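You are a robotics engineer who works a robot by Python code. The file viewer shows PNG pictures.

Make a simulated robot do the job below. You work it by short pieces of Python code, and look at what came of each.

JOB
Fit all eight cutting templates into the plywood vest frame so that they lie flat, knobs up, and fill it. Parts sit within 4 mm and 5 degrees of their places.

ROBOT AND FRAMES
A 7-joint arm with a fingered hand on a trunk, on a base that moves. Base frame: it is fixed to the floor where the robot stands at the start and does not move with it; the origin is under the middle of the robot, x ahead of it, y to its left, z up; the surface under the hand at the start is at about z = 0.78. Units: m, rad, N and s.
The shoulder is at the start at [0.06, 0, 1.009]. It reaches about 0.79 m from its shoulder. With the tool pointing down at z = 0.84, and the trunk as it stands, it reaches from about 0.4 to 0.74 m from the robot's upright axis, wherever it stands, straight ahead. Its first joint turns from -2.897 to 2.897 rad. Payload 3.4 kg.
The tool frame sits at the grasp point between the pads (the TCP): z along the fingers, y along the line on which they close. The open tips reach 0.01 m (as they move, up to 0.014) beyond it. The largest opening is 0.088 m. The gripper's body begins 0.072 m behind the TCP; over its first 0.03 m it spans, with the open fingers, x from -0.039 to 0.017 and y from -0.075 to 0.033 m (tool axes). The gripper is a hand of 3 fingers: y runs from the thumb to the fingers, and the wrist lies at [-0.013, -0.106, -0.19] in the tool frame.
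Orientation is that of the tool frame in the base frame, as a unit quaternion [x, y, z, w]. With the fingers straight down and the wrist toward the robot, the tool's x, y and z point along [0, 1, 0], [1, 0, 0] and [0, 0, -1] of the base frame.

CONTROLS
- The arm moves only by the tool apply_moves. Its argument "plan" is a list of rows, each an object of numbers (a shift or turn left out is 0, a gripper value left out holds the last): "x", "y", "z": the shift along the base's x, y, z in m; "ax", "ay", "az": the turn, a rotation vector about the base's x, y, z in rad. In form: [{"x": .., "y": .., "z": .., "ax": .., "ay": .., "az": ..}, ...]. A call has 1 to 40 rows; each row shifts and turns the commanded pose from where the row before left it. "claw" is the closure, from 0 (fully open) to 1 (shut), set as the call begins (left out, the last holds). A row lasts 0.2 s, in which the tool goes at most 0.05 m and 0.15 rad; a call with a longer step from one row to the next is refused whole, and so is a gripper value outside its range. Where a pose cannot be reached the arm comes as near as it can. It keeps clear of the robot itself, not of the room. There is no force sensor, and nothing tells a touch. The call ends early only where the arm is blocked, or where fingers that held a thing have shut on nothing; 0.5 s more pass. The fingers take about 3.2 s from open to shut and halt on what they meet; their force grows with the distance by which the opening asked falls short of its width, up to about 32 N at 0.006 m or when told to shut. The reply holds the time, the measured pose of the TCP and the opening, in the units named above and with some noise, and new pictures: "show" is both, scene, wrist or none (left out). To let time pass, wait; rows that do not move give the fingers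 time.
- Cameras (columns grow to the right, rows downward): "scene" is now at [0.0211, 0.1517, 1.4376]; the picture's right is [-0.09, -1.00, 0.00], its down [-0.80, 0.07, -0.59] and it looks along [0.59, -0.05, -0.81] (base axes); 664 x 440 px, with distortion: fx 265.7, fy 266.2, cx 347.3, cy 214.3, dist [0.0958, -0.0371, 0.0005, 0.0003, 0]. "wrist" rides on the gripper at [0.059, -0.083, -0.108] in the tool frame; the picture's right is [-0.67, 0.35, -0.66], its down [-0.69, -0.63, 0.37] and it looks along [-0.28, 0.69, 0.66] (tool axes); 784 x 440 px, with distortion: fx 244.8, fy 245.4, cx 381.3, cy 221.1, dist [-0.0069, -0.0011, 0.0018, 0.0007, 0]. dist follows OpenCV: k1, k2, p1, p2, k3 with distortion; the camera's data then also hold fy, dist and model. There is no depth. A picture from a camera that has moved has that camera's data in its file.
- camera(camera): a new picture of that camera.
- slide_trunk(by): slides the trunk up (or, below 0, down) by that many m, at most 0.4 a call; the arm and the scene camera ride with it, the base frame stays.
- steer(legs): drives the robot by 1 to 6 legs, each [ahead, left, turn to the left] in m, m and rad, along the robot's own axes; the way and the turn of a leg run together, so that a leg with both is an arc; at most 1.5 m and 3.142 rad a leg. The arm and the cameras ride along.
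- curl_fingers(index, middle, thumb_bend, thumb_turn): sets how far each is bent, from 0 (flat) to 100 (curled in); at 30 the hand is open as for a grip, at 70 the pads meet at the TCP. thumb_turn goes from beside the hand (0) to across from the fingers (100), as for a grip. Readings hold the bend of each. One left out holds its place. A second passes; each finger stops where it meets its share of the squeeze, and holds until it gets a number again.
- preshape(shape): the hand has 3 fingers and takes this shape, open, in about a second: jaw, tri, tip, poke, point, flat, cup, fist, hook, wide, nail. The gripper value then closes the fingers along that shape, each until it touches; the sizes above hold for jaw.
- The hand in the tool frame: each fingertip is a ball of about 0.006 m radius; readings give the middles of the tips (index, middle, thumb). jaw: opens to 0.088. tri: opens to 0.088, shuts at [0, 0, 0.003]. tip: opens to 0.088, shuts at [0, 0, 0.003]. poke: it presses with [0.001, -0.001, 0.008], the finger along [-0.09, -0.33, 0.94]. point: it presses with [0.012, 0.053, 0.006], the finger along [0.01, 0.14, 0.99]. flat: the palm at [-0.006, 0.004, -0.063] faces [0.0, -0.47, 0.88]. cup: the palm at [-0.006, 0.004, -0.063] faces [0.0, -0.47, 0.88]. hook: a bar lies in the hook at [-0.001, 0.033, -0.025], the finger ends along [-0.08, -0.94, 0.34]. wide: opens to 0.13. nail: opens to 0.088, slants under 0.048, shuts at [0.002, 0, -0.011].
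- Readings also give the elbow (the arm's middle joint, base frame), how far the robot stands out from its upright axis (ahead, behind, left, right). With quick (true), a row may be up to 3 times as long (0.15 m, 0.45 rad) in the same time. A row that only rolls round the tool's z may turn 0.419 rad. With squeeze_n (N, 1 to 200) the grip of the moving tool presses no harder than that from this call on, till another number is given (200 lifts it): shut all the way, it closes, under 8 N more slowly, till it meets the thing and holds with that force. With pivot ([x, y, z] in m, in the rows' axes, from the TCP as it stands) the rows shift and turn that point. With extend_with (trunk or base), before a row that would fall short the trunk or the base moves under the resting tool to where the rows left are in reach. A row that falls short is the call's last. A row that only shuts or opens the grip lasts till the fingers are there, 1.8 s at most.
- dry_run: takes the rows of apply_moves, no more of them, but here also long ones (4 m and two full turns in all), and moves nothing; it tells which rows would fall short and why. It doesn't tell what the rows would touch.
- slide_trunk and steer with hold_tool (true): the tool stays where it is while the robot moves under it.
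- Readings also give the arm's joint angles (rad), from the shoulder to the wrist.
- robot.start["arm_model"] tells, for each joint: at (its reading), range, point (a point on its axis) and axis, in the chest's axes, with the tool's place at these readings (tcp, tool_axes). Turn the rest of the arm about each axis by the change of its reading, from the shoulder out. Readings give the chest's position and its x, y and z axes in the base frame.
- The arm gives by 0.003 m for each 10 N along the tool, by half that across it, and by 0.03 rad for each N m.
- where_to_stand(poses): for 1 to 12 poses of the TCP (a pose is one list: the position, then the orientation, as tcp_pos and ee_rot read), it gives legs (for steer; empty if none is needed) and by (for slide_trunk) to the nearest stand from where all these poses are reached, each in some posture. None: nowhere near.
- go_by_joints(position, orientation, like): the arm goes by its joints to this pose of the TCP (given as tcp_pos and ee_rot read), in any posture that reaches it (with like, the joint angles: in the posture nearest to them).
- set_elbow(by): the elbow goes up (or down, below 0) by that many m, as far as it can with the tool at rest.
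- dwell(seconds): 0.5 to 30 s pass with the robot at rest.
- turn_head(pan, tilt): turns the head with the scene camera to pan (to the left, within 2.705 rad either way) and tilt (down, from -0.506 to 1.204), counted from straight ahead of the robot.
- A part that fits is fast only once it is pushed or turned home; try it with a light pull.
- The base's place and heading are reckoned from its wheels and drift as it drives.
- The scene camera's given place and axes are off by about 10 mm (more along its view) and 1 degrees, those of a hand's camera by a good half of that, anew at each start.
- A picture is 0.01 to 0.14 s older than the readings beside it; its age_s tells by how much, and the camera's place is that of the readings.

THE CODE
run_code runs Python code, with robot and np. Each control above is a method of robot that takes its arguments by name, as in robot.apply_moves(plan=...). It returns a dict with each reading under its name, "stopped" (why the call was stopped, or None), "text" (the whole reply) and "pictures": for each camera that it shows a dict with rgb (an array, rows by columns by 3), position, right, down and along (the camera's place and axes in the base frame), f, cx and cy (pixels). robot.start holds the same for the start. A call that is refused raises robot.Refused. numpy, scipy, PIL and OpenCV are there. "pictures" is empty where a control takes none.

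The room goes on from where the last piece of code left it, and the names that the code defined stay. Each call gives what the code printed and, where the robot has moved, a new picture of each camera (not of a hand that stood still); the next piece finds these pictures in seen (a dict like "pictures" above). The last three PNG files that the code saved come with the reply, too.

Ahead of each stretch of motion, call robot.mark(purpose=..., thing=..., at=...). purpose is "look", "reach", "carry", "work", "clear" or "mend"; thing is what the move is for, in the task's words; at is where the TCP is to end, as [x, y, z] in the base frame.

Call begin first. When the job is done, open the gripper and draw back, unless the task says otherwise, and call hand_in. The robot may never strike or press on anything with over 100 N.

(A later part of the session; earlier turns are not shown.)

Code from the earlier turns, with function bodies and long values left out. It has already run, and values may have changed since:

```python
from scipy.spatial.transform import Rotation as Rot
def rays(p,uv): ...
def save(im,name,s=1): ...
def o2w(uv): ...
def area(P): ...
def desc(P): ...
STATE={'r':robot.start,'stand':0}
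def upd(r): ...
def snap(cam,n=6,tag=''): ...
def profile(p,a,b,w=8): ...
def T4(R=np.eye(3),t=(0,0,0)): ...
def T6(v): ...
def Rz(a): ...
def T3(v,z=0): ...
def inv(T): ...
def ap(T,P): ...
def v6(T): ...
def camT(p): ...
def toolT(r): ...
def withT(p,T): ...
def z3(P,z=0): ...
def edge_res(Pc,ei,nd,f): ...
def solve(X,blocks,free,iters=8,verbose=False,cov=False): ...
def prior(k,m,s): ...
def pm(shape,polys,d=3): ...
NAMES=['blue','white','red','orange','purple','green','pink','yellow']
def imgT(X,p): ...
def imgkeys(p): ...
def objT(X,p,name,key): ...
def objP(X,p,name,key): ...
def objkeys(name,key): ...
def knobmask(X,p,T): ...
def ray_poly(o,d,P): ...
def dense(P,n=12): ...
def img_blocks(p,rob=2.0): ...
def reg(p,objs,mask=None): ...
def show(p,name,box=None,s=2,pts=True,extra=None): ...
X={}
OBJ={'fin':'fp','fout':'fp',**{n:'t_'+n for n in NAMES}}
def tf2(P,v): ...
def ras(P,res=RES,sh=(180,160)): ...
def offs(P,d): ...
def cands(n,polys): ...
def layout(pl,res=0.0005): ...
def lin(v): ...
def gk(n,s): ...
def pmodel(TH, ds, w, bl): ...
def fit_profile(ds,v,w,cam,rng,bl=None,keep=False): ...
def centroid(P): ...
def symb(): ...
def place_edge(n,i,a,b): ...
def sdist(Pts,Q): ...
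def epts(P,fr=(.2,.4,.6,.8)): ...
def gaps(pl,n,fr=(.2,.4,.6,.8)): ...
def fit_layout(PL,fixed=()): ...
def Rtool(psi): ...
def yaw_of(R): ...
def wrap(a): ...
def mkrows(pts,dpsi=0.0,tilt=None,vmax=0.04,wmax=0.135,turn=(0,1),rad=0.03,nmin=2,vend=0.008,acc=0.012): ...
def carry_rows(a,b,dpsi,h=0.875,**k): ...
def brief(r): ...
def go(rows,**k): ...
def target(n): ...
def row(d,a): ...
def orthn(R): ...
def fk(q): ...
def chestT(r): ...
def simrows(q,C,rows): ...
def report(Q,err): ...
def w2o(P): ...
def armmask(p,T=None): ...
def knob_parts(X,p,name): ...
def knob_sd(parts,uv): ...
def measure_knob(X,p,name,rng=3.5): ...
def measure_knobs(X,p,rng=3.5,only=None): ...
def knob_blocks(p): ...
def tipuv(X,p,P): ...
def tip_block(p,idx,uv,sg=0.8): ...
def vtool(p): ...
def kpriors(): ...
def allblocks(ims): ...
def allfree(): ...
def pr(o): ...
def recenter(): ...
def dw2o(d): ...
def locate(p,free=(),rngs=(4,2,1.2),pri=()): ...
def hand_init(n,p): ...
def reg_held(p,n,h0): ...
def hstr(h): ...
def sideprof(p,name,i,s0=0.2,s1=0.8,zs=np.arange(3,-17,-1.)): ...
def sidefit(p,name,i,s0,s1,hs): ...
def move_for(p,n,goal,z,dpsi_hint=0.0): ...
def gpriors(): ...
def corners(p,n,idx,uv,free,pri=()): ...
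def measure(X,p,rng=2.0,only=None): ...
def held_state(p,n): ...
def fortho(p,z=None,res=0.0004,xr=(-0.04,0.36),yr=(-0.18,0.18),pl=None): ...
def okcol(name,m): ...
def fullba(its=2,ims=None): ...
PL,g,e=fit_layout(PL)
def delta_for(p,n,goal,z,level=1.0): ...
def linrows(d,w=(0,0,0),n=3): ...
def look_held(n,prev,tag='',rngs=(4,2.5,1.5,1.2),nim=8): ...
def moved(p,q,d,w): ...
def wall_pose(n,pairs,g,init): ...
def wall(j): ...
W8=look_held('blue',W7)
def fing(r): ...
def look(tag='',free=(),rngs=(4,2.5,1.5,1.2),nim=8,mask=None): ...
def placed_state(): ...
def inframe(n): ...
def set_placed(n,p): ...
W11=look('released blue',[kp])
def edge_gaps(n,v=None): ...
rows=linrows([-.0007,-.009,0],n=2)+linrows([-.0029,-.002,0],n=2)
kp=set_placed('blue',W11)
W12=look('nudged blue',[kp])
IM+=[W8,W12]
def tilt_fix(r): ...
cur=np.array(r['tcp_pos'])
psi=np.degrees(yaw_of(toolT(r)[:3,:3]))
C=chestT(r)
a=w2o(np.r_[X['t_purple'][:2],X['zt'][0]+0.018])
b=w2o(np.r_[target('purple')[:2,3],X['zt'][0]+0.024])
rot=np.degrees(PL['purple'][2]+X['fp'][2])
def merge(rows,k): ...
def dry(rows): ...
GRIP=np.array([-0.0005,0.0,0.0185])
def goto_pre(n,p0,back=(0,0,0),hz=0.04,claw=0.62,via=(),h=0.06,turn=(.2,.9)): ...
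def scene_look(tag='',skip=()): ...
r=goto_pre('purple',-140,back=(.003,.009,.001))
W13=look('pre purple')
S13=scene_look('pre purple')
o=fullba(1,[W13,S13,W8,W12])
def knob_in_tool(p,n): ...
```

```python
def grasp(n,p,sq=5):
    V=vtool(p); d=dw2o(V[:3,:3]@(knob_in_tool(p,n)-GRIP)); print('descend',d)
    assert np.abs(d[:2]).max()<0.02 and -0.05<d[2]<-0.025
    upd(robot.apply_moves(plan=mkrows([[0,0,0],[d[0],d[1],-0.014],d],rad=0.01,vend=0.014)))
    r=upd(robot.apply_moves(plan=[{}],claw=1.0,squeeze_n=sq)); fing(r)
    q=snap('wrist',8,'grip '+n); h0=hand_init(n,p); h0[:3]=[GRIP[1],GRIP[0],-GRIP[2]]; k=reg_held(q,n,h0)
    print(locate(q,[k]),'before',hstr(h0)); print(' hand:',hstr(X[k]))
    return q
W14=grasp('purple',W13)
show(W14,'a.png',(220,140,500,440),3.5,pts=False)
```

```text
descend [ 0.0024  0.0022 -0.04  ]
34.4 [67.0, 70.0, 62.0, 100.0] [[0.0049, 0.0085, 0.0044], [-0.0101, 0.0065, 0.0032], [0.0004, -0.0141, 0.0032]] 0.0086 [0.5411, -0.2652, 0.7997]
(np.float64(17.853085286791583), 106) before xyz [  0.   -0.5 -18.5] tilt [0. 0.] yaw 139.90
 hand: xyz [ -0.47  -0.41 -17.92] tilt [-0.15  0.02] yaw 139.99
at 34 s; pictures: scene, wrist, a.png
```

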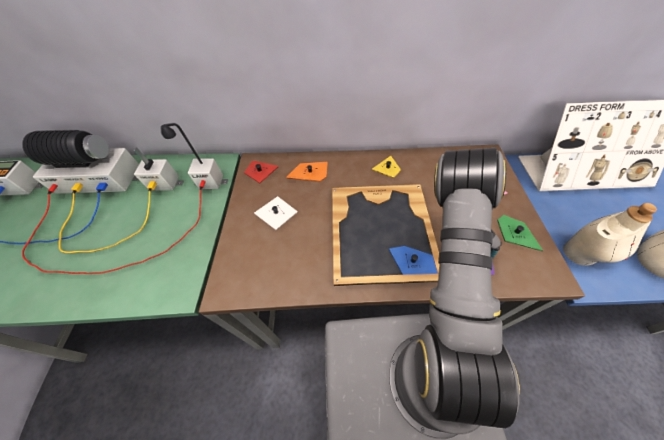

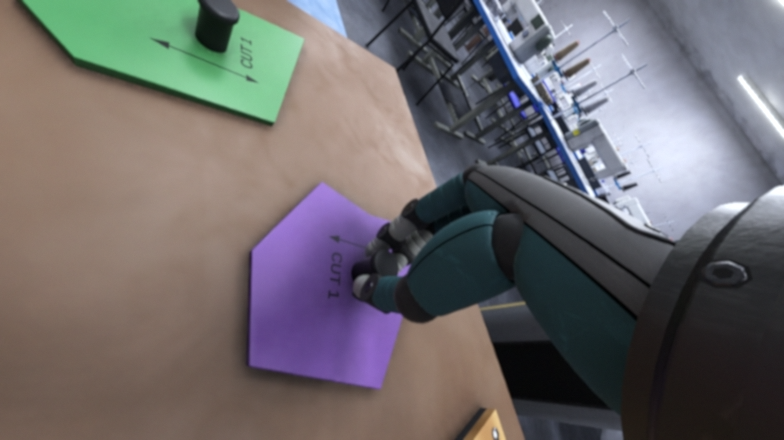

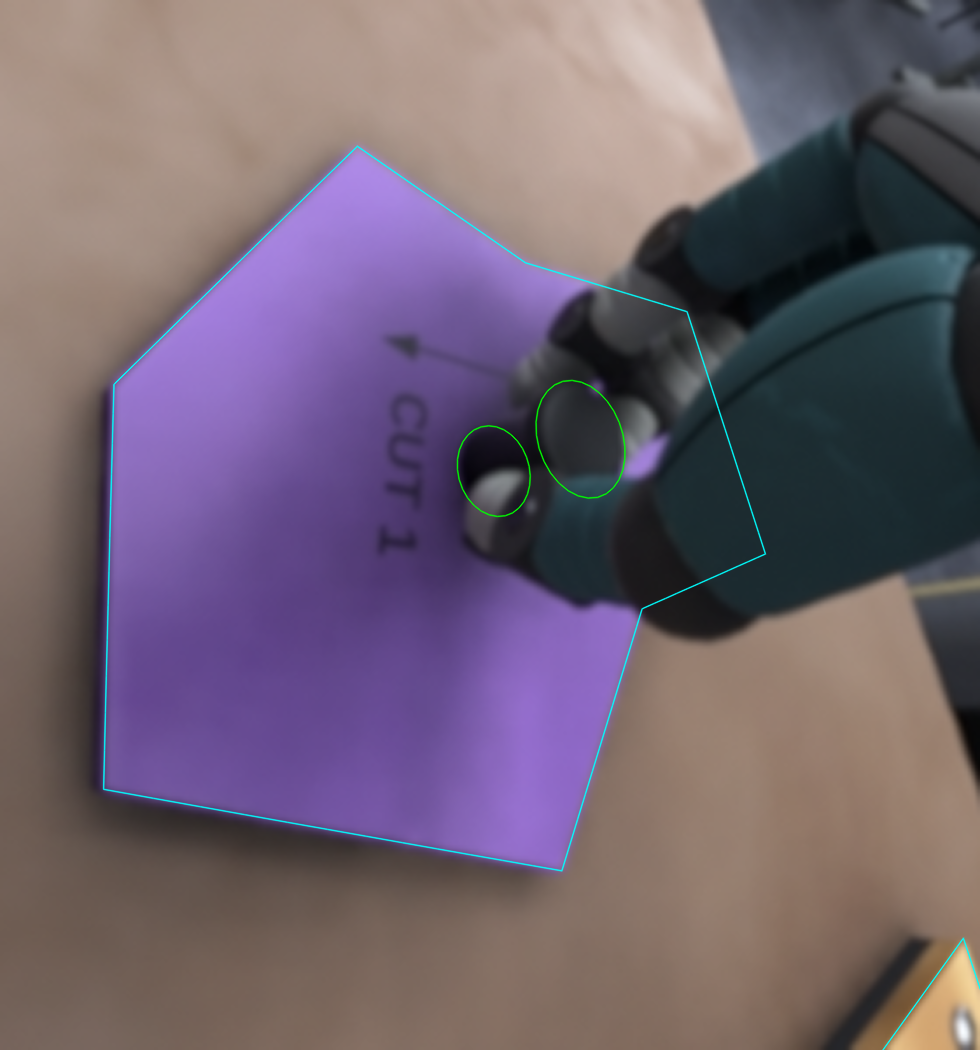

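```python
IM.append(W14)
for g in (0,0.0005,0.001):
    v,e=wall_pose('purple',[(i,wall(7+i)) for i in range(5)],g,PL['purple']); print(g,v,e.round(2))
PL['purple'],e=wall_pose('purple',[(i,wall(7+i)) for i in range(5)],0.0007,PL['purple'])
def carry(n,p,off,hint,h=0.865,zh=0.010,turn=None,via=(),go_=True,**kw):
    d,da=move_for(p,n,PL[n]+np.array(off),X['zt'][0]+X['hf'][0]+zh,np.radians(hint))
    r=STATE['r']; cur=np.array(r['tcp_pos']); b=cur+d; print('to',b,np.degrees(da))
    if turn is None: rows=carry_rows(cur,b,da,h=h,**kw)
    else: rows=mkrows([cur]+([np.r_[cur[:2],min(h,.865)]] if cur[2]<.85 else [])+list(via)+[np.r_[b[:2],h],b],da,turn=turn,**kw)
    report(*simrows(r['joint angles'],chestT(r),rows)[:2]); t=dry(rows); print(t)
    if not go_: return rows
    assert t.startswith('every')
    robot.mark(purpose='carry',thing=n+' cutting template',at=[float(x) for x in b-[0,0,zh+.005]])
    return go(rows)
kw=dict(h=0.88,turn=(.12,.92),via=[(0.70,-0.12,0.93)],rad=0.08)
rows=carry('purple',W14,[-.005,-.0011,0],200,go_=False,**kw)
kw2=dict(h=0.88,turn=(.12,.92),via=[(0.76,-0.14,0.92)],rad=0.1)
rows=carry('purple',W14,[-.005,-.0011,0],200,go_=False,**kw2)
```

```text
0 [0.2456 0.0606 3.5282] [ 0.21  0.28  0.93  0.48  0.02 -1.09  0.43  0.84  0.42  0.27]
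0.0005 [0.2449 0.0604 3.5301] [ 0.1   0.26  0.5   0.14  0.15 -0.84 -0.02  0.49  0.31  0.24]
0.001 [0.2443 0.0602 3.5321] [-0.01  0.24  0.07 -0.21  0.28 -0.6  -0.46  0.15  0.21  0.21]
to [0.7273 0.0624 0.8212] 200.18104714311852
 end [ 0.79  1.42  1.11  1.44 -0.83  0.62 -0.83] margin [1.87 0.64 1.38 0.6  1.74 0.99 0.72] min|q6| 0.12 maxstep 0.21 err 0.0000 n 35
every row is in reach
to [0.7273 0.0624 0.8212] 200.18104714311852
 end [ 0.77  1.38  1.07  1.44 -0.75  0.59 -0.87] margin [1.93 0.68 1.42 0.83 1.88 0.98 0.72] min|q6| 0.21 maxstep 0.19 err 0.0000 n 35
every row is in reach
at 34 s; pictures: scene, wrist
```

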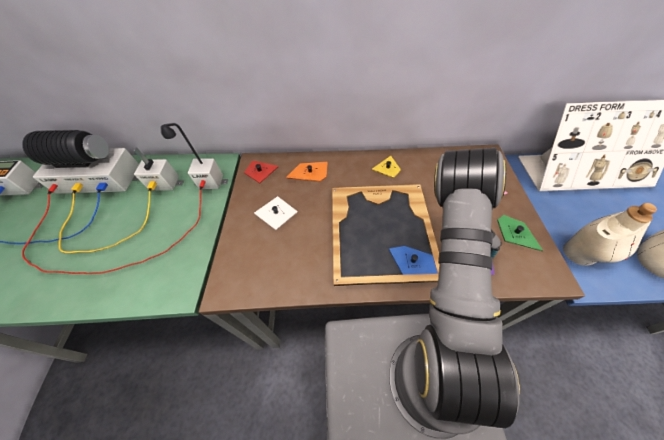

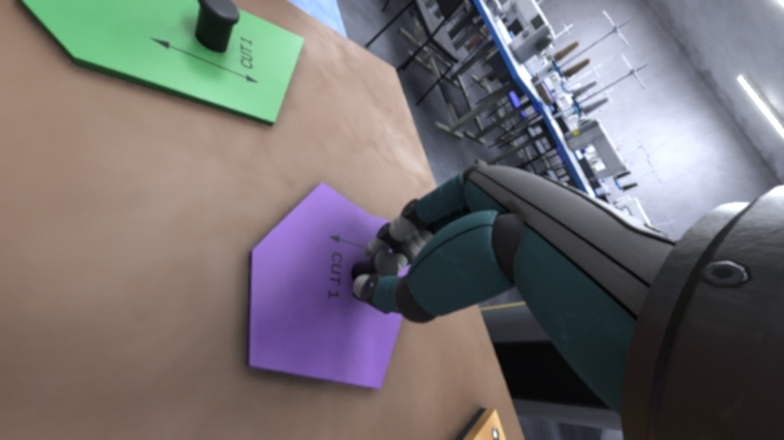

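```python
robot.mark(purpose='carry',thing='purple cutting template',at=[0.732,0.063,0.806])
r=upd(robot.apply_moves(plan=rows[:3])); fing(r)
W15=look_held('purple',W14,rngs=(6,4,2,1.2))
```

```text
35.6 [67.0, 70.0, 63.0, 100.0] [[0.0049, 0.0085, 0.0044], [-0.0101, 0.0065, 0.0032], [-0.0001, -0.015, 0.0023]] 0.0085 [0.5427, -0.2639, 0.8372]
fit (np.float64(32.31140500577768), 120) pose noise [ 0.0006 -0.0005  0.0014  0.0008  0.0007  0.0004] {'fout': 3, 'purple': 48, 'green': 57}
 hand: xyz [ -0.4   -0.7  -17.96] tilt [-0.24  0.27] yaw 141.05
purple err mm [-178.37 -332.43] deg 160.99 z above floor 30.68 normal deg [-0.28 -0.29] corner z [31.  30.7 30.5 30.2 30.4 30.4 30.9 31.1]
at 36 s; pictures: scene, wrist
```

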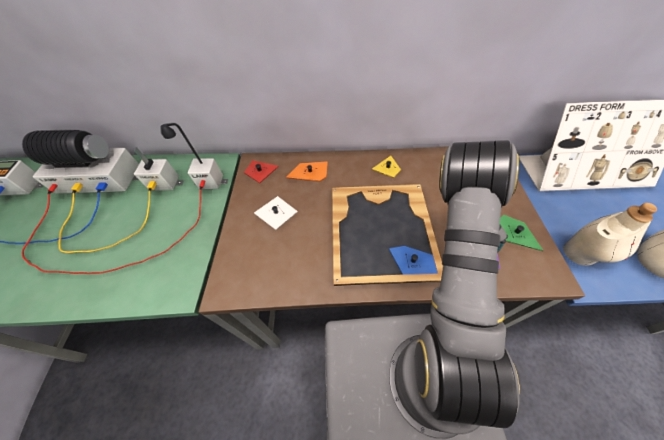

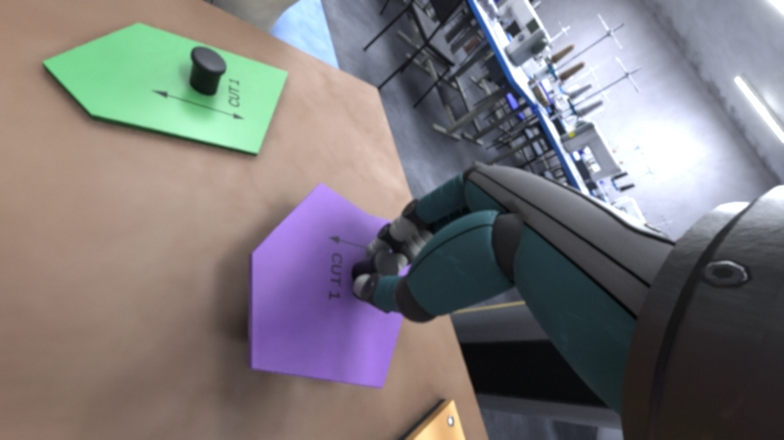

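```python
r=go(rows[3:])
W16=look_held('purple',W15,rngs=(6,4,2,1.2))
show(W16,'a.png',(0,0,640,440),2.2)
```

```text
{'clock': 42.3, 'tcp_pos': [0.728, 0.0609, 0.8225], 'ee_rot': [0.258, 0.966, 0.002, -0.001], 'grip_width': 0.0067, 'bend': [67.0, 70.0, 64.0, 100.0], 'fingertips': [[0.0049, 0.0085, 0.0044], [-0.0101, 0.0065, 0.0032], [-0.0001, -0.0148, 0.0028]], 'joint angles': [0.815, 1.452, 1.15, 1.445, -0.895, 0.639, -0.798], 'elbow': [0.4247, -0.1671, 1.1259], 'robot x, y, heading': [0.1667, -0.0006, 0.004], 'chest position': [0.1643, 0.0002, 1.1085]} yaw 60.09
fit (np.float64(83.49767343554409), 202) pose noise [ 0.0006  0.0022 -0.0011  0.001  -0.0009 -0.0001] {'fin': 37, 'fout': 52, 'white': 22, 'red': 11, 'orange': 8, 'purple': 47, 'yellow': 13}
 hand: xyz [ -0.4    0.01 -18.13] tilt [ 1.01 -0.39] yaw 142.10
purple err mm [-5.15 -4.41] deg 2.11 z above floor 16.21 normal deg [ 0.92 -1.09] corner z [14.8 15.3 15.  16.3 17.  17.8 17.2 16.1]
at 42 s; pictures: scene, wrist, a.png
```

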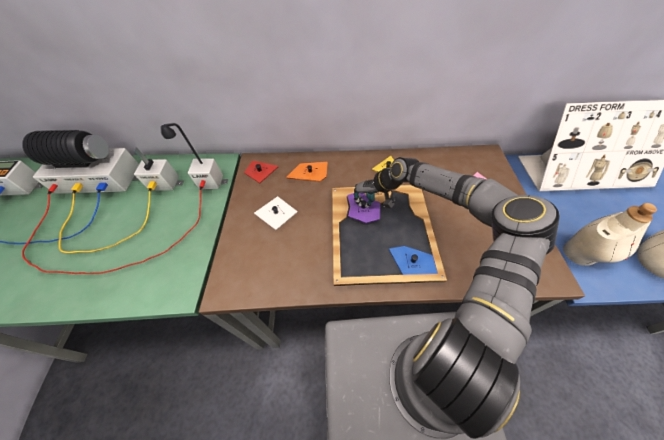

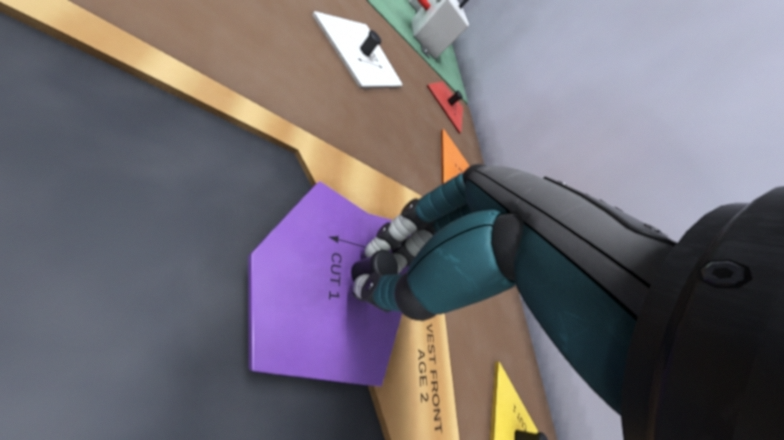

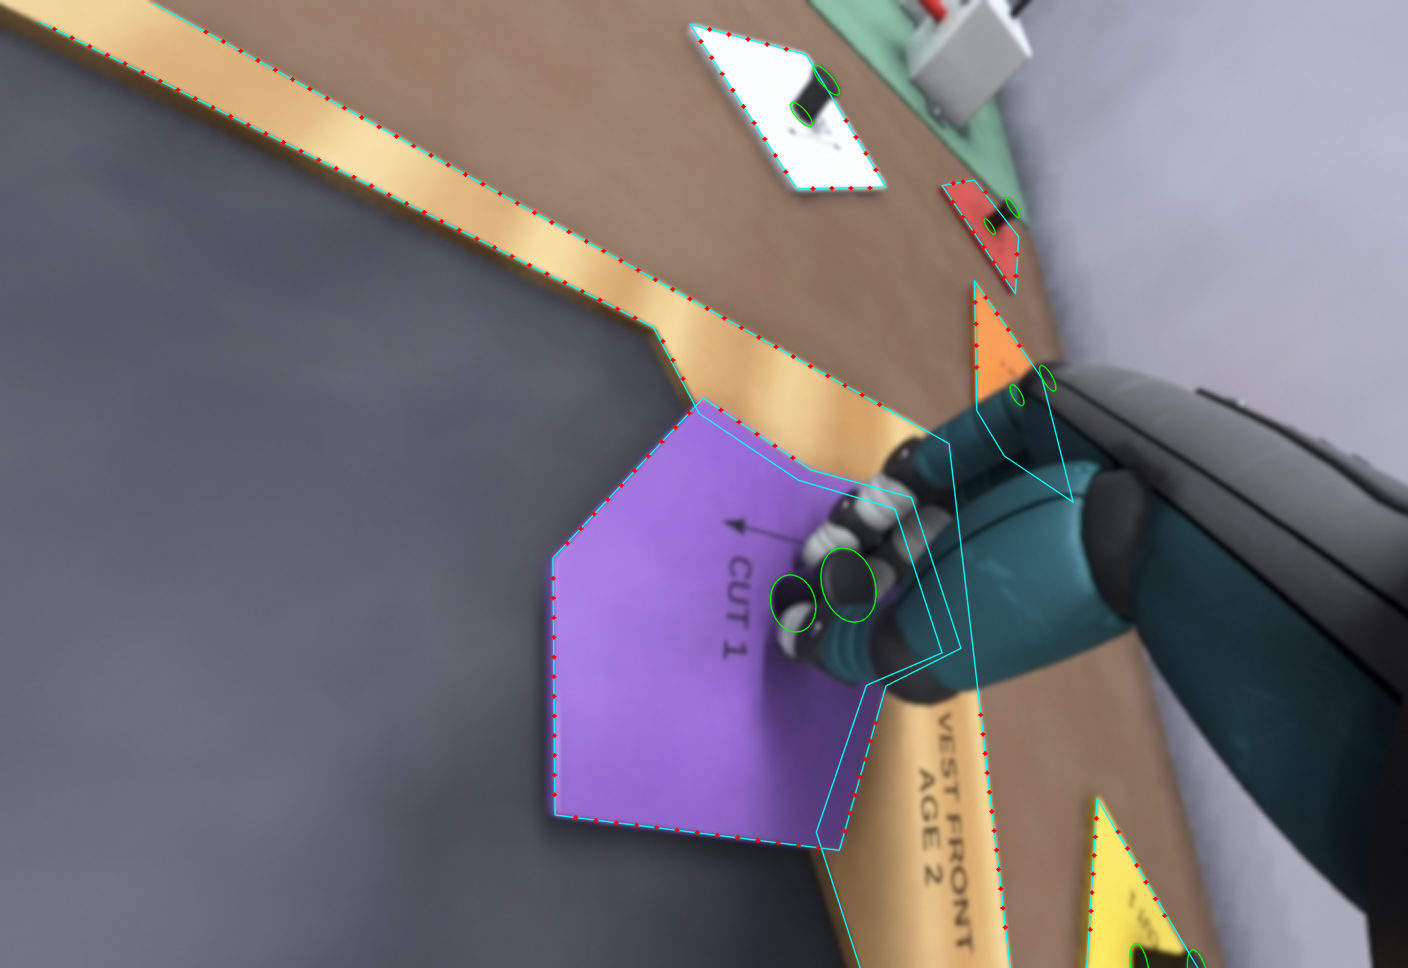

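```python
IM+=[W15,W16]; S16=scene_look('hover purple',skip=['purple'])
o=fullba(1,[W14,W15,W16,S16]); print(o[:2],X['ext_wrist'],X['zt'],X['hf'],X['h0'],X['th'])
PL['purple'],e=wall_pose('purple',[(i,wall(7+i)) for i in range(5)],0.0007,PL['purple']); print(e.round(2))
def others(n): return {m:tf2(X[m],inframe(m)) for m in NAMES if OBJ[m].startswith('p_') and m!=n}
def clearance(n,v,O=None):
    P=tf2(X[n],v); O=others(n) if O is None else O; D=dense(P,6)
    return min([(-sdist(D,X['fin'])).min(),sdist(X['fin'],P).min()]+[min(sdist(D,Q).min(),sdist(Q,P).min()) for Q in O.values()])
def best_entry(n,R,v0=None):
    v0=PL[n] if v0 is None else v0; O=others(n)
    c=[(clearance(n,v0+[r*np.cos(a),r*np.sin(a),0],O),r*np.cos(a),r*np.sin(a)) for r in np.linspace(0,R,9)[1:] for a in np.radians(np.arange(0,360,3))]
    c=max(c); print('entry',np.round(np.array(c)*1000,2)); return np.array([c[1],c[2],0])
off=best_entry('purple',.008); held_state(W16,'purple')
def step(n,p,goal,z,nrows=3,level=1.0,hook=False):
    d,w=delta_for(p,n,goal,z,level)
    assert np.linalg.norm(d)<0.035 and np.linalg.norm(w)<0.25
    rows=linrows(d,w,nrows) if not hook else linrows(d*[1,1,.4],w,2)+linrows(d*[0,0,.6],n=2)
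    r=upd(robot.apply_moves(plan=rows)); fing(r)
    q=look_held(n,p); moved(p,q,d,w); edge_gaps(n,held_pose(q,n)); return q
def held_pose(p,n):
    To=inv(T3(X['fp']))@objT(X,p,n,p['objs'][n]); return np.r_[To[:2,3],np.arctan2(To[1,0]-To[0,1],To[0,0]+To[1,1])]
W17=step('purple',W16,PL['purple']+off,0.002,hook=True)
show(W17,'a.png',(150,60,560,440),3,pts=False)
```

```text
scene (np.float64(21.80255666297213), 95) [ 0.     -0.0001  0.0001 -0.0002 -0.0002 -0.0001]
(np.float64(643.1075692501836), 3616) [ 0.0023  0.0005  0.003  -0.0028 -0.0077 -0.0038] [0.7814] [0.0118] [0.006] [0.0045]
[ 0.06  0.24  0.32 -0.01  0.16 -0.66 -0.17  0.36  0.21  0.22]
entry [ 1.58 -7.73 -2.07]
purple err mm [-5.97 -4.81] deg 2.06 z above floor 16.56 normal deg [ 0.85 -1.04] corner z [15.2 15.7 15.4 16.7 17.3 18.1 17.4 16.4]
43.5 [67.0, 70.0, 64.0, 100.0] [[0.0049, 0.0085, 0.0044], [-0.0101, 0.0065, 0.0032], [-0.0001, -0.0148, 0.0028]] 0.0067 [0.7276, 0.0653, 0.8061]
fit (np.float64(40.606378798505474), 192) pose noise [-0.0011 -0.0005 -0.001  -0.001  -0.0017 -0.    ] {'fin': 35, 'fout': 49, 'white': 15, 'red': 11, 'orange': 9, 'purple': 47, 'yellow': 14}
 hand: xyz [ -0.86   0.13 -17.58] tilt [ 1.19 -1.11] yaw 142.05
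purple err mm [-7.45 -0.95] deg 0.05 z above floor 1.81 normal deg [-0.17 -0.56] corner z [1.3 1.7 2.  2.5 2.3 2.2 1.6 1.2]
 asked [ -1.88   3.11 -14.57] [-1.08 -0.79 -2.06] got [ -1.68   4.21 -14.99] [-1.22 -0.78 -1.95] read [ -0.4   4.4 -16.4]
  gaps purple {0: (7.3, 7.2), 1: (6.3, 2.6), 2: (4.3, 2.4), 3: (0.7, 3.1), 4: (3.6, 6.1)}
at 44 s; pictures: scene, wrist, a.png
```

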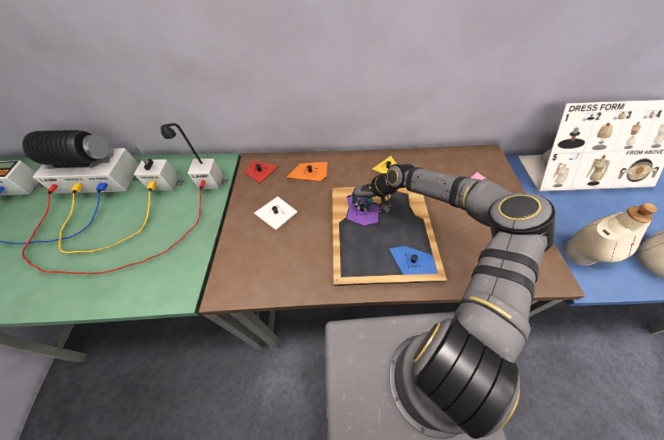

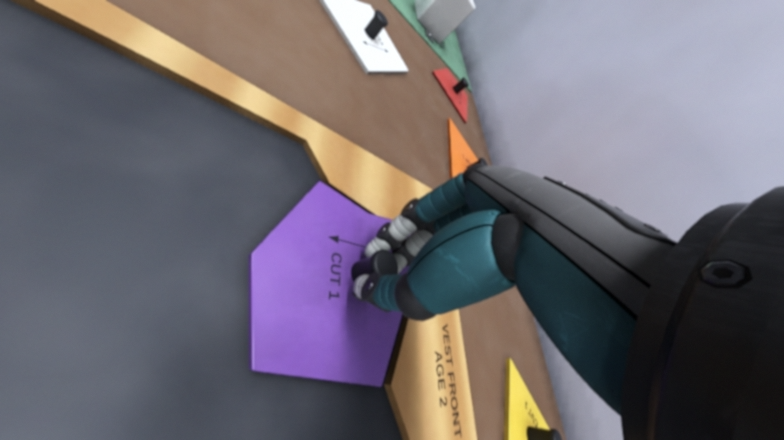

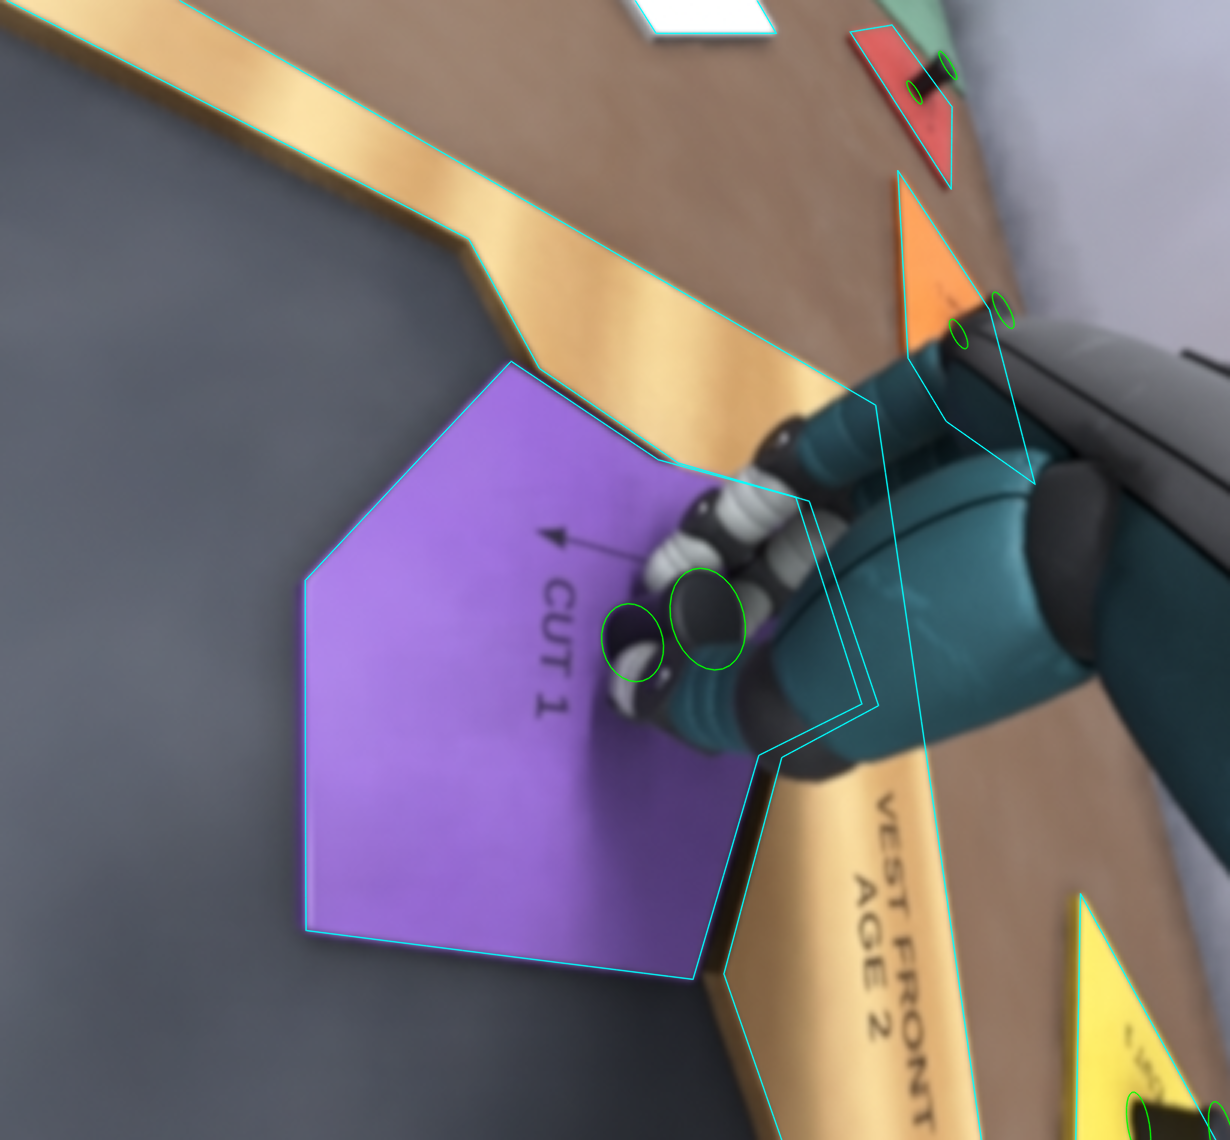

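```python
W18=step('purple',W17,PL['purple']+[.0009,.0002,0],0.0,nrows=3,level=0)
show(W18,'a.png',(150,60,560,440),3,pts=False)
```

```text
44.6 [67.0, 70.0, 64.0, 100.0] [[0.0049, 0.0085, 0.0044], [-0.0101, 0.0065, 0.0032], [0.0016, -0.0141, 0.0029]] 0.0067 [0.7349, 0.0654, 0.8062]
fit (np.float64(46.530017129673254), 189) pose noise [-0.0004  0.0008 -0.0005 -0.     -0.0015  0.0001] {'fin': 34, 'fout': 49, 'white': 14, 'red': 11, 'orange': 9, 'purple': 46, 'yellow': 14}
 hand: xyz [ -0.83   0.65 -16.87] tilt [ 1.37 -1.49] yaw 141.56
purple err mm [0.04 0.07] deg -0.37 z above floor 1.18 normal deg [-0.22 -0.93] corner z [0.3 1.  1.4 2.2 1.9 1.9 0.9 0.2]
 asked [ 8.39  0.86 -1.81] [ 0.    0.   -0.05] got [ 7.95  0.46 -1.32] [-0.06 -0.01  0.07] read [7.3 0.1 0.1]
  gaps purple {0: (1.1, 1.0), 1: (0.9, 0.3), 2: (1.0, -0.1), 3: (0.9, 1.0), 4: (0.8, 0.5)}
at 45 s; pictures: scene, wrist, a.png
```

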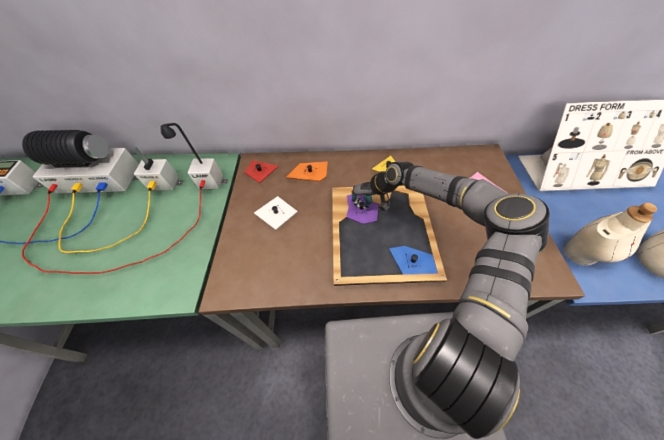

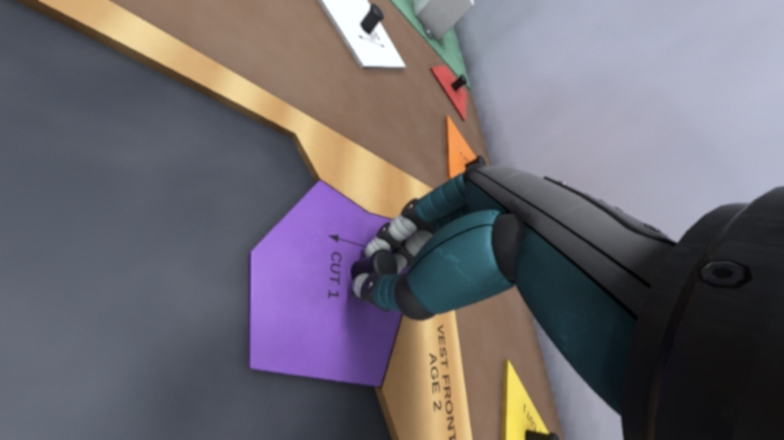

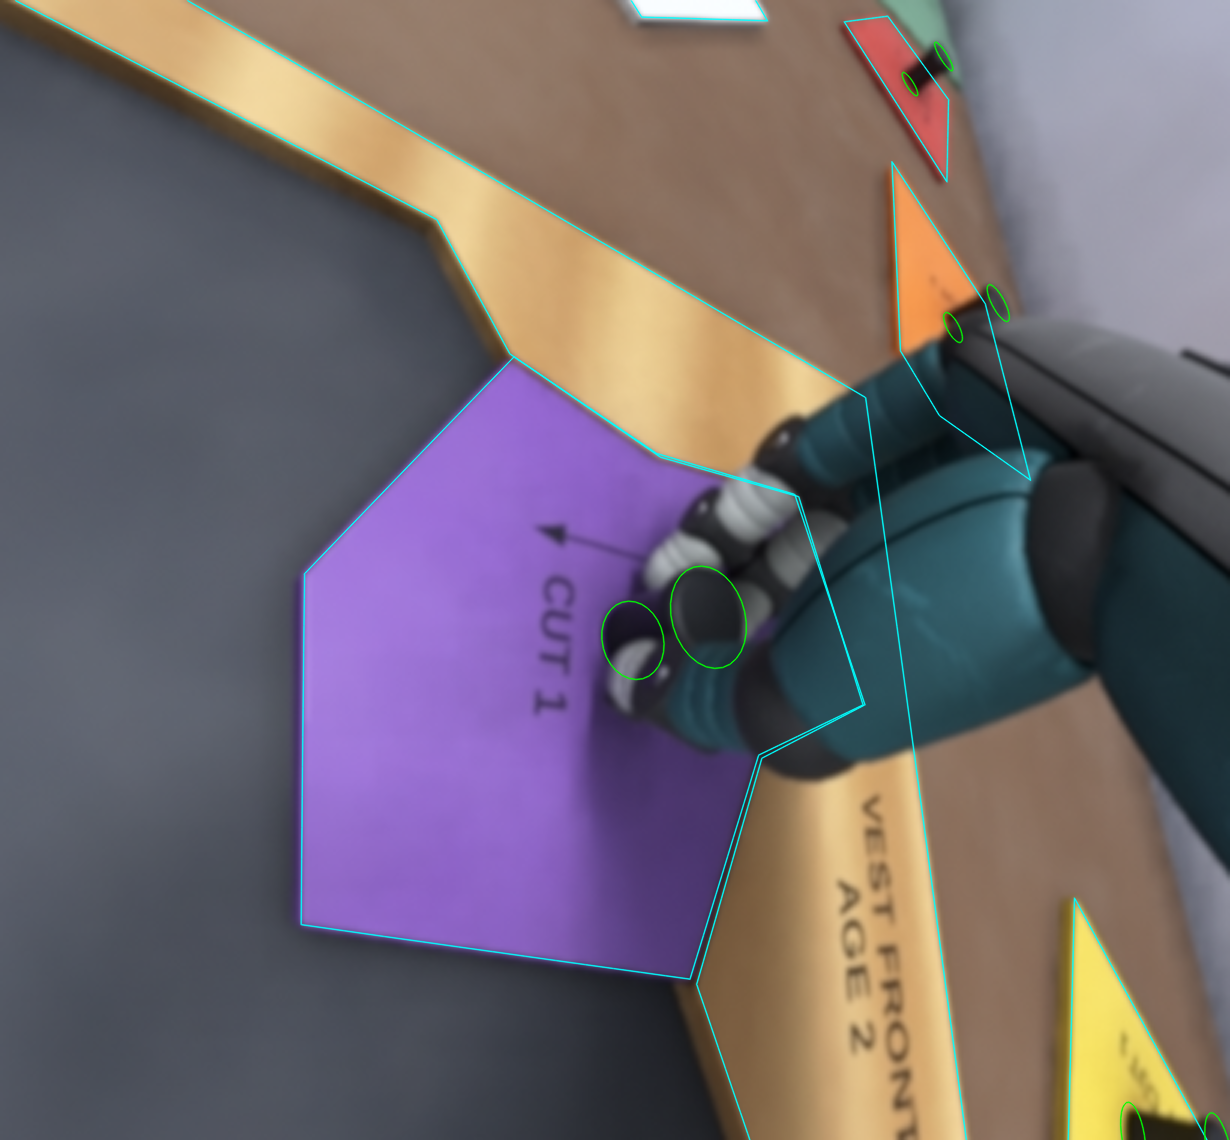

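```python
robot.mark(purpose='clear',thing='purple cutting template',at=[0.735,0.065,0.865])
r=upd(robot.curl_fingers(index=55,middle=55)); fing(r)
kp=set_placed('purple',W18); W19=look('released purple',[kp]); placed_state(); edge_gaps('purple')
show(W19,'a.png',(230,120,480,410),4,pts=False); save(W19['rgb'][120:410,230:480],'b.png',4)
```

```text
46.0 [60.0, 63.0, 64.0, 100.0] [[0.0057, 0.0157, 0.0046], [-0.0093, 0.0131, 0.0029], [0.0008, -0.0148, 0.0029]] 0.0167 [0.7346, 0.0659, 0.8043]
fit (np.float64(40.38751027551954), 183) pose noise [-0.0016  0.0018 -0.0013 -0.0009 -0.0013 -0.    ] {'fin': 39, 'fout': 47, 'white': 14, 'red': 11, 'orange': 9, 'purple': 40, 'yellow': 14}
   blue err mm [-1.1  -1.18] deg -0.19
   purple err mm [0.13 0.06] deg -0.37
  gaps purple {0: (1.0, 0.9), 1: (0.9, 0.3), 2: (0.9, -0.2), 3: (0.9, 1.1), 4: (0.8, 0.5)}
at 46 s; pictures: scene, wrist, a.png, b.png
```

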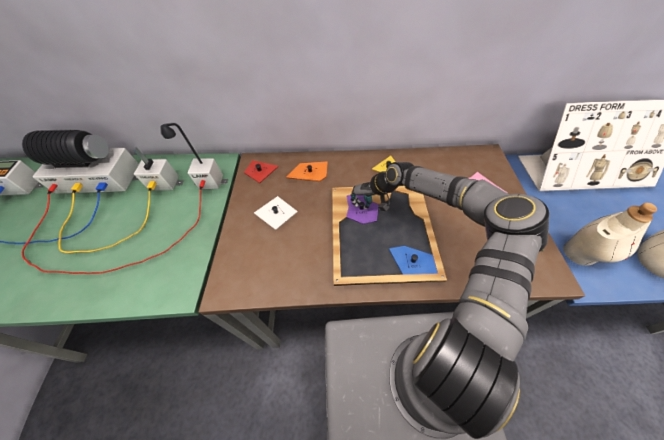

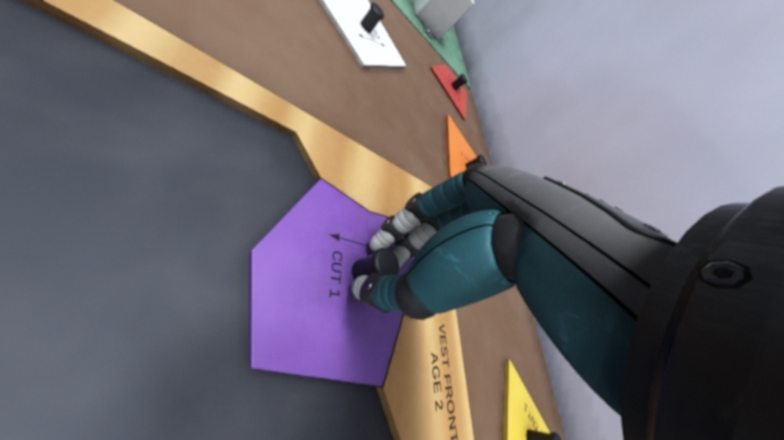

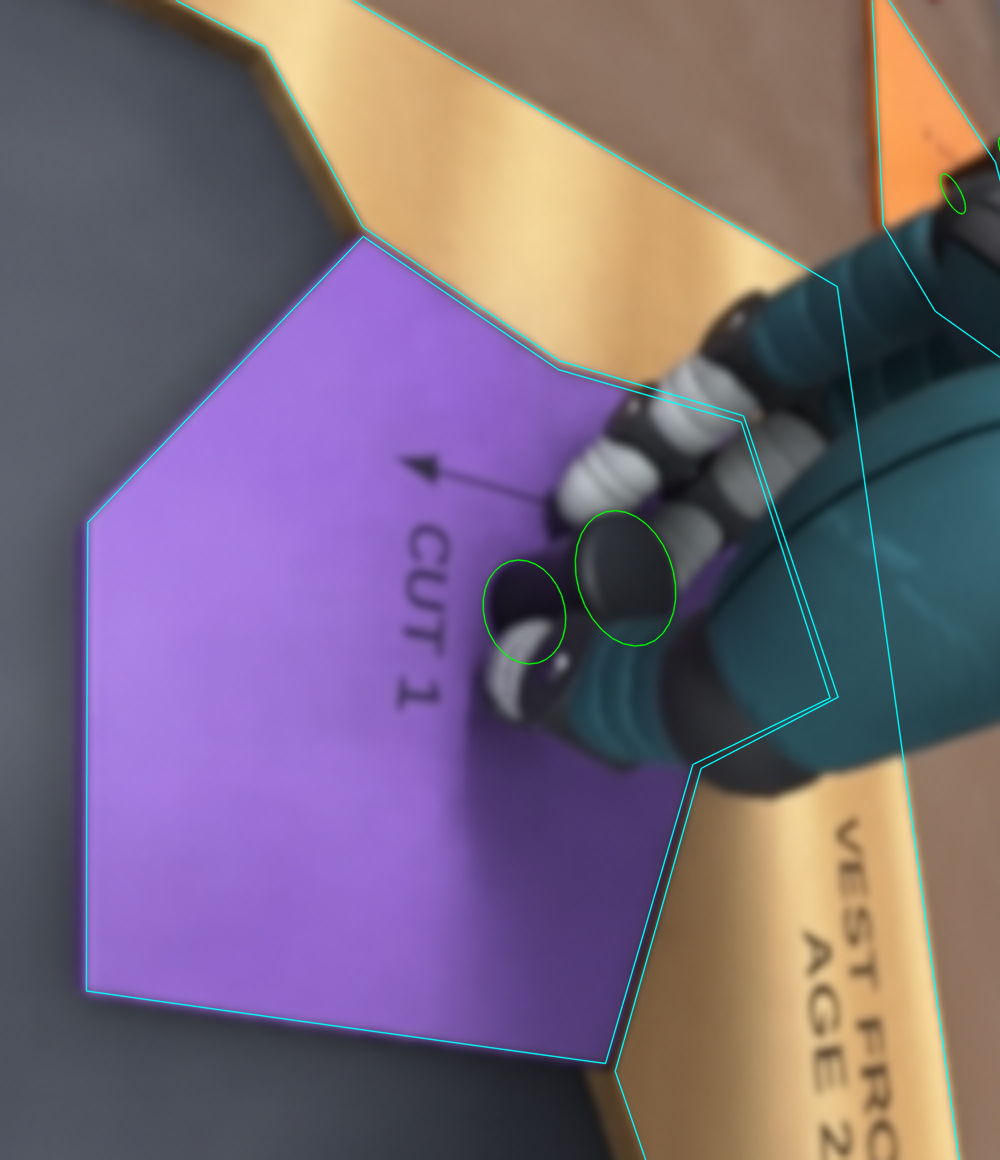

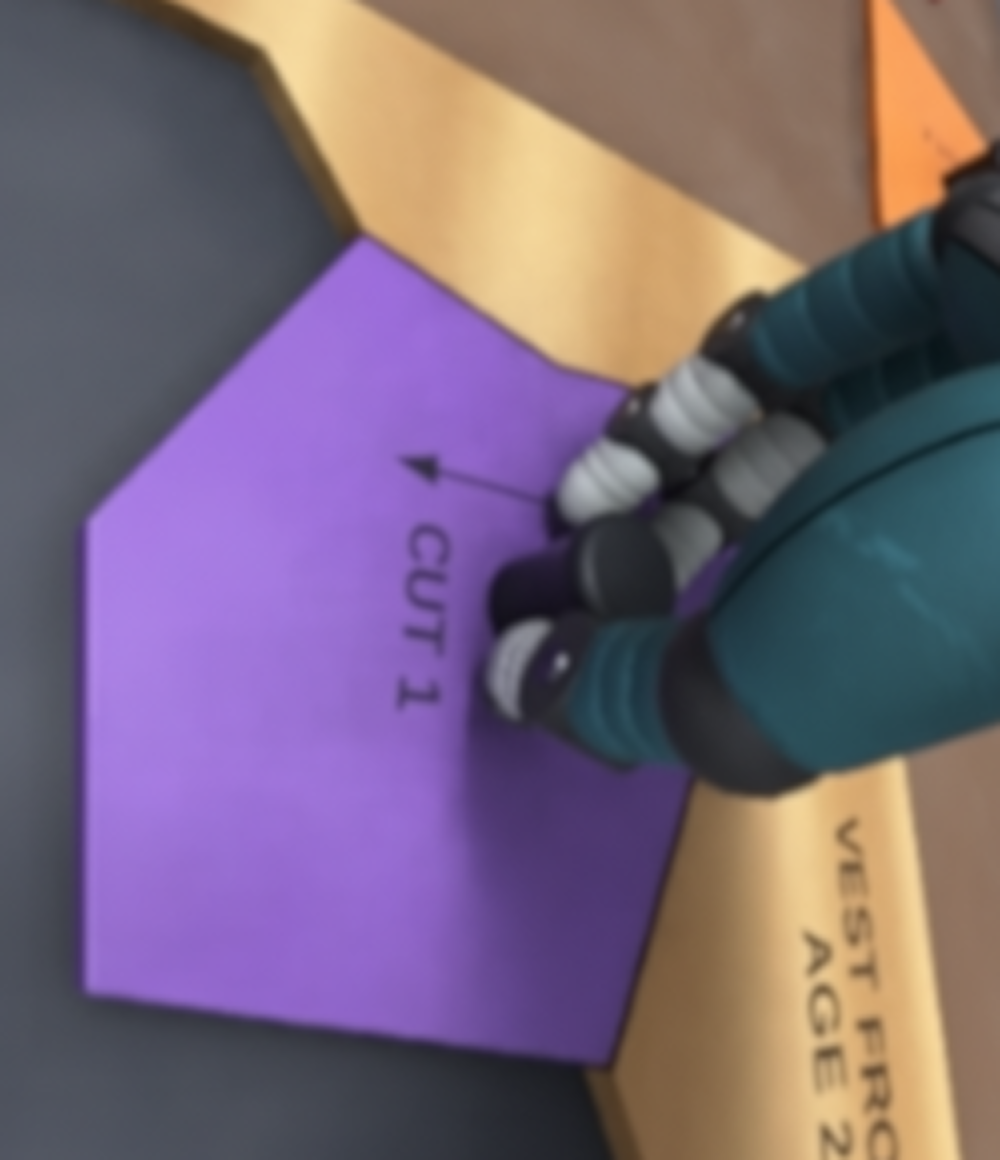

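```python
IM+=[W17,W19]
def recenter():
    for n in NAMES:
        c=X['k_'+n].copy(); X[n]=X[n]-c; X['k_'+n]=np.zeros(2)
        for k in X:
            if k.split('_')[0] in('t','p') and k.split('_')[1]==n: X[k][:2]=tf2(c[None],X[k])[0]
            if k.split('_')[0]=='h' and k.split('_')[1]==n: X[k][:2]=tf2(c[None],X[k][[0,1,5]])[0]
o=fullba(1,[W17,W19]); PL,g,e=fit_layout(PL); print(g,e); placed_state(); edge_gaps('blue'); edge_gaps('purple')
for n in NAMES: print(n,desc(X[n]),(gaps(PL,n,(.2,.8))*1000).round(1))
def options(n,p0s,hint,h=0.865,via1=(),dr=True):
    r=STATE['r']; cur=np.array(r['tcp_pos']); psi=np.degrees(yaw_of(toolT(r)[:3,:3])); C=chestT(r)
    a=w2o(np.r_[X['t_'+n][:2],X['zt'][0]+0.018]); b=w2o(np.r_[target(n)[:2,3],X['zt'][0]+0.024])
    rot=np.degrees(wrap(PL[n][2]+X['fp'][2]-np.radians(hint)))+hint; print(a,b,rot)
    for p0 in p0s:
        r1=mkrows([cur]+([cur+[0,0,.06]] if cur[2]<.85 else [])+list(via1)+[a+[0,0,.065],a],np.radians(p0-psi),tilt_fix(r),turn=(.12,.85))
        r2=carry_rows(a,b,np.radians(rot),h=h)
        Q,e,W=simrows(r['joint angles'],C,r1); print(p0); report(Q,e); report(*simrows(Q[-1],C,r2)[:2])
        if dr: print(dry(r1+r2))
options('green',(15,0,-20,-50,-90),0)
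```

```text
0.0009708448349474816 0.9002410991024874
   blue err mm [-0.82 -0.55] deg 0.16
   purple err mm [0.5  0.17] deg -0.16
  gaps blue {3: (0.4, 0.5), 4: (0.2, 0.2)}
  gaps purple {0: (0.9, 0.9), 1: (0.9, 0.3), 2: (0.8, -0.2), 3: (0.9, 1.0), 4: (0.7, 0.6)}
blue <0:113.6> 86.8 <1:147.6> 49.7 <2:79.7> 91.1 <3:108.9> 98.9 <4:90.1> 58.7 [1.  1.4 0.8 1.  1.1 0.9 1.3 1.2 0.9 0.8]
white <0:85.2> 107.0 <1:91.4> 95.8 <2:90.6> 101.0 <3:92.8> 99.7 [0.5 1.1 0.7 1.  0.7 1.  2.9 0.9]
red <0:110.4> 85.2 <1:85.6> 103.9 <2:72.7> 108.7 <3:91.2> 67.8 [-0.2  2.3  1.2  0.6  1.3  0.6  1.4  0.1]
orange <0:65.0> 132.7 <1:122.9> 31.6 <2:140.4> 77.0 <3:84.8> 105.3 <4:126.9> 89.7 [ 0.6  1.6 -0.5  1.7  2.6  0.6  1.1  0.5  1.4  1. ]
purple <0:106.4> 44.4 <1:222.8> 42.8 <2:90.0> 57.6 <3:104.9> 49.4 <4:199.6> 41.0 <5:104.5> 61.7 <6:139.9> 48.1 <7:111.9> 70.1 [1.2 1.3 0.9 0.6 1.1 0.5 0.9 1.1 1.  1.  0.7 1.2 0.9 1.  0.4 1.7]
green <0:129.0> 79.3 <1:106.4> 103.3 <2:61.8> 101.0 <3:129.9> 61.9 <4:112.7> 31.0 [1.2 0.4 0.5 1.2 1.  0.7 1.2 0.7 0.9 0.7]
pink <0:216.0> 60.9 <1:105.1> 53.3 <2:99.3> 44.9 <3:212.9> 39.9 <4:128.9> 70.5 <5:68.1> 132.1 <6:69.6> 27.3 [ 1.   0.9  1.1  1.7  3.6 -0.4  0.8  1.   1.7  0.4  0.7  2.4 -1.3  3.3]
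yellow <0:64.5> 112.2 <1:71.4> 99.1 <2:81.6> 53.1 <3:142.5> 77.3 [ 0.8  1.3  0.9  1.1 -3.6  6.8  2.1 -0.2]
[ 0.6072 -0.415   0.7997] [0.6345 0.1012 0.8057] 4.062613351175656
15
 end [ 1.37  1.5   0.89  0.83 -0.32  0.86 -1.34] margin [1.37 0.56 1.41 0.8  1.92 1.13 1.66] min|q6| 0.58 maxstep 0.19 err 0.0000 n 20
 end [ 0.35  0.81  0.52  2.13  0.34 -0.37 -0.77] margin [1.38 0.56 1.68 0.33 2.45 1.14 1.66] min|q6| 0.01 maxstep 0.23 err 0.0000 n 20
every row is in reach
0
 end [ 1.44  1.4   0.85  1.09 -0.38  0.57 -1.03] margin [1.36 0.6  1.41 0.88 1.92 1.36 1.97] min|q6| 0.44 maxstep 0.14 err 0.0000 n 20
 end [ 0.05  0.74  0.3   2.15  0.56 -0.44 -0.55] margin [1.37 0.66 1.72 0.29 2.2  1.41 1.97] min|q6| 0.02 maxstep 0.21 err 0.0000 n 20
every row is in reach
-20
 end [ 1.37  1.23  0.65  1.31 -0.44  0.26 -0.51] margin [1.46 0.6  1.41 0.79 1.92 1.36 2.23] min|q6| 0.20 maxstep 0.11 err 0.0000 n 21
 end [-0.49  0.73 -0.13  2.1   1.01 -0.37 -0.37] margin [1.47 0.83 1.9  0.29 1.67 1.64 2.4 ] min|q6| 0.00 maxstep 0.27 err 0.0000 n 20
every row is in reach
-50
 end [ 0.83  1.03 -0.03  1.44 -0.15  0.02  0.19] margin [1.73 0.6  1.41 0.69 1.92 1.36 2.23] min|q6| 0.00 maxstep 0.13 err 0.0000 n 24
 end [-1.29  1.16 -0.93  1.92  0.54  0.34  1.08] margin [1.52 0.9  1.51 0.37 2.32 1.61 1.92] min|q6| 0.02 maxstep 0.22 err 0.0000 n 20
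every row is in reach
-90
 end [ 0.23  1.28 -0.75  1.29  0.31  0.4   0.92] margin [1.83 0.6  1.41 0.62 1.92 1.36 2.08] min|q6| 0.01 maxstep 0.16 err 0.0000 n 30
 end [-1.01  1.14 -0.71  1.56  0.09  0.91  1.99] margin [1.8  0.78 1.63 0.65 2.56 1.05 1.01] min|q6| 0.40 maxstep 0.13 err 0.0000 n 20
every row is in reach
at 46 s; pictures: scene, wrist
```

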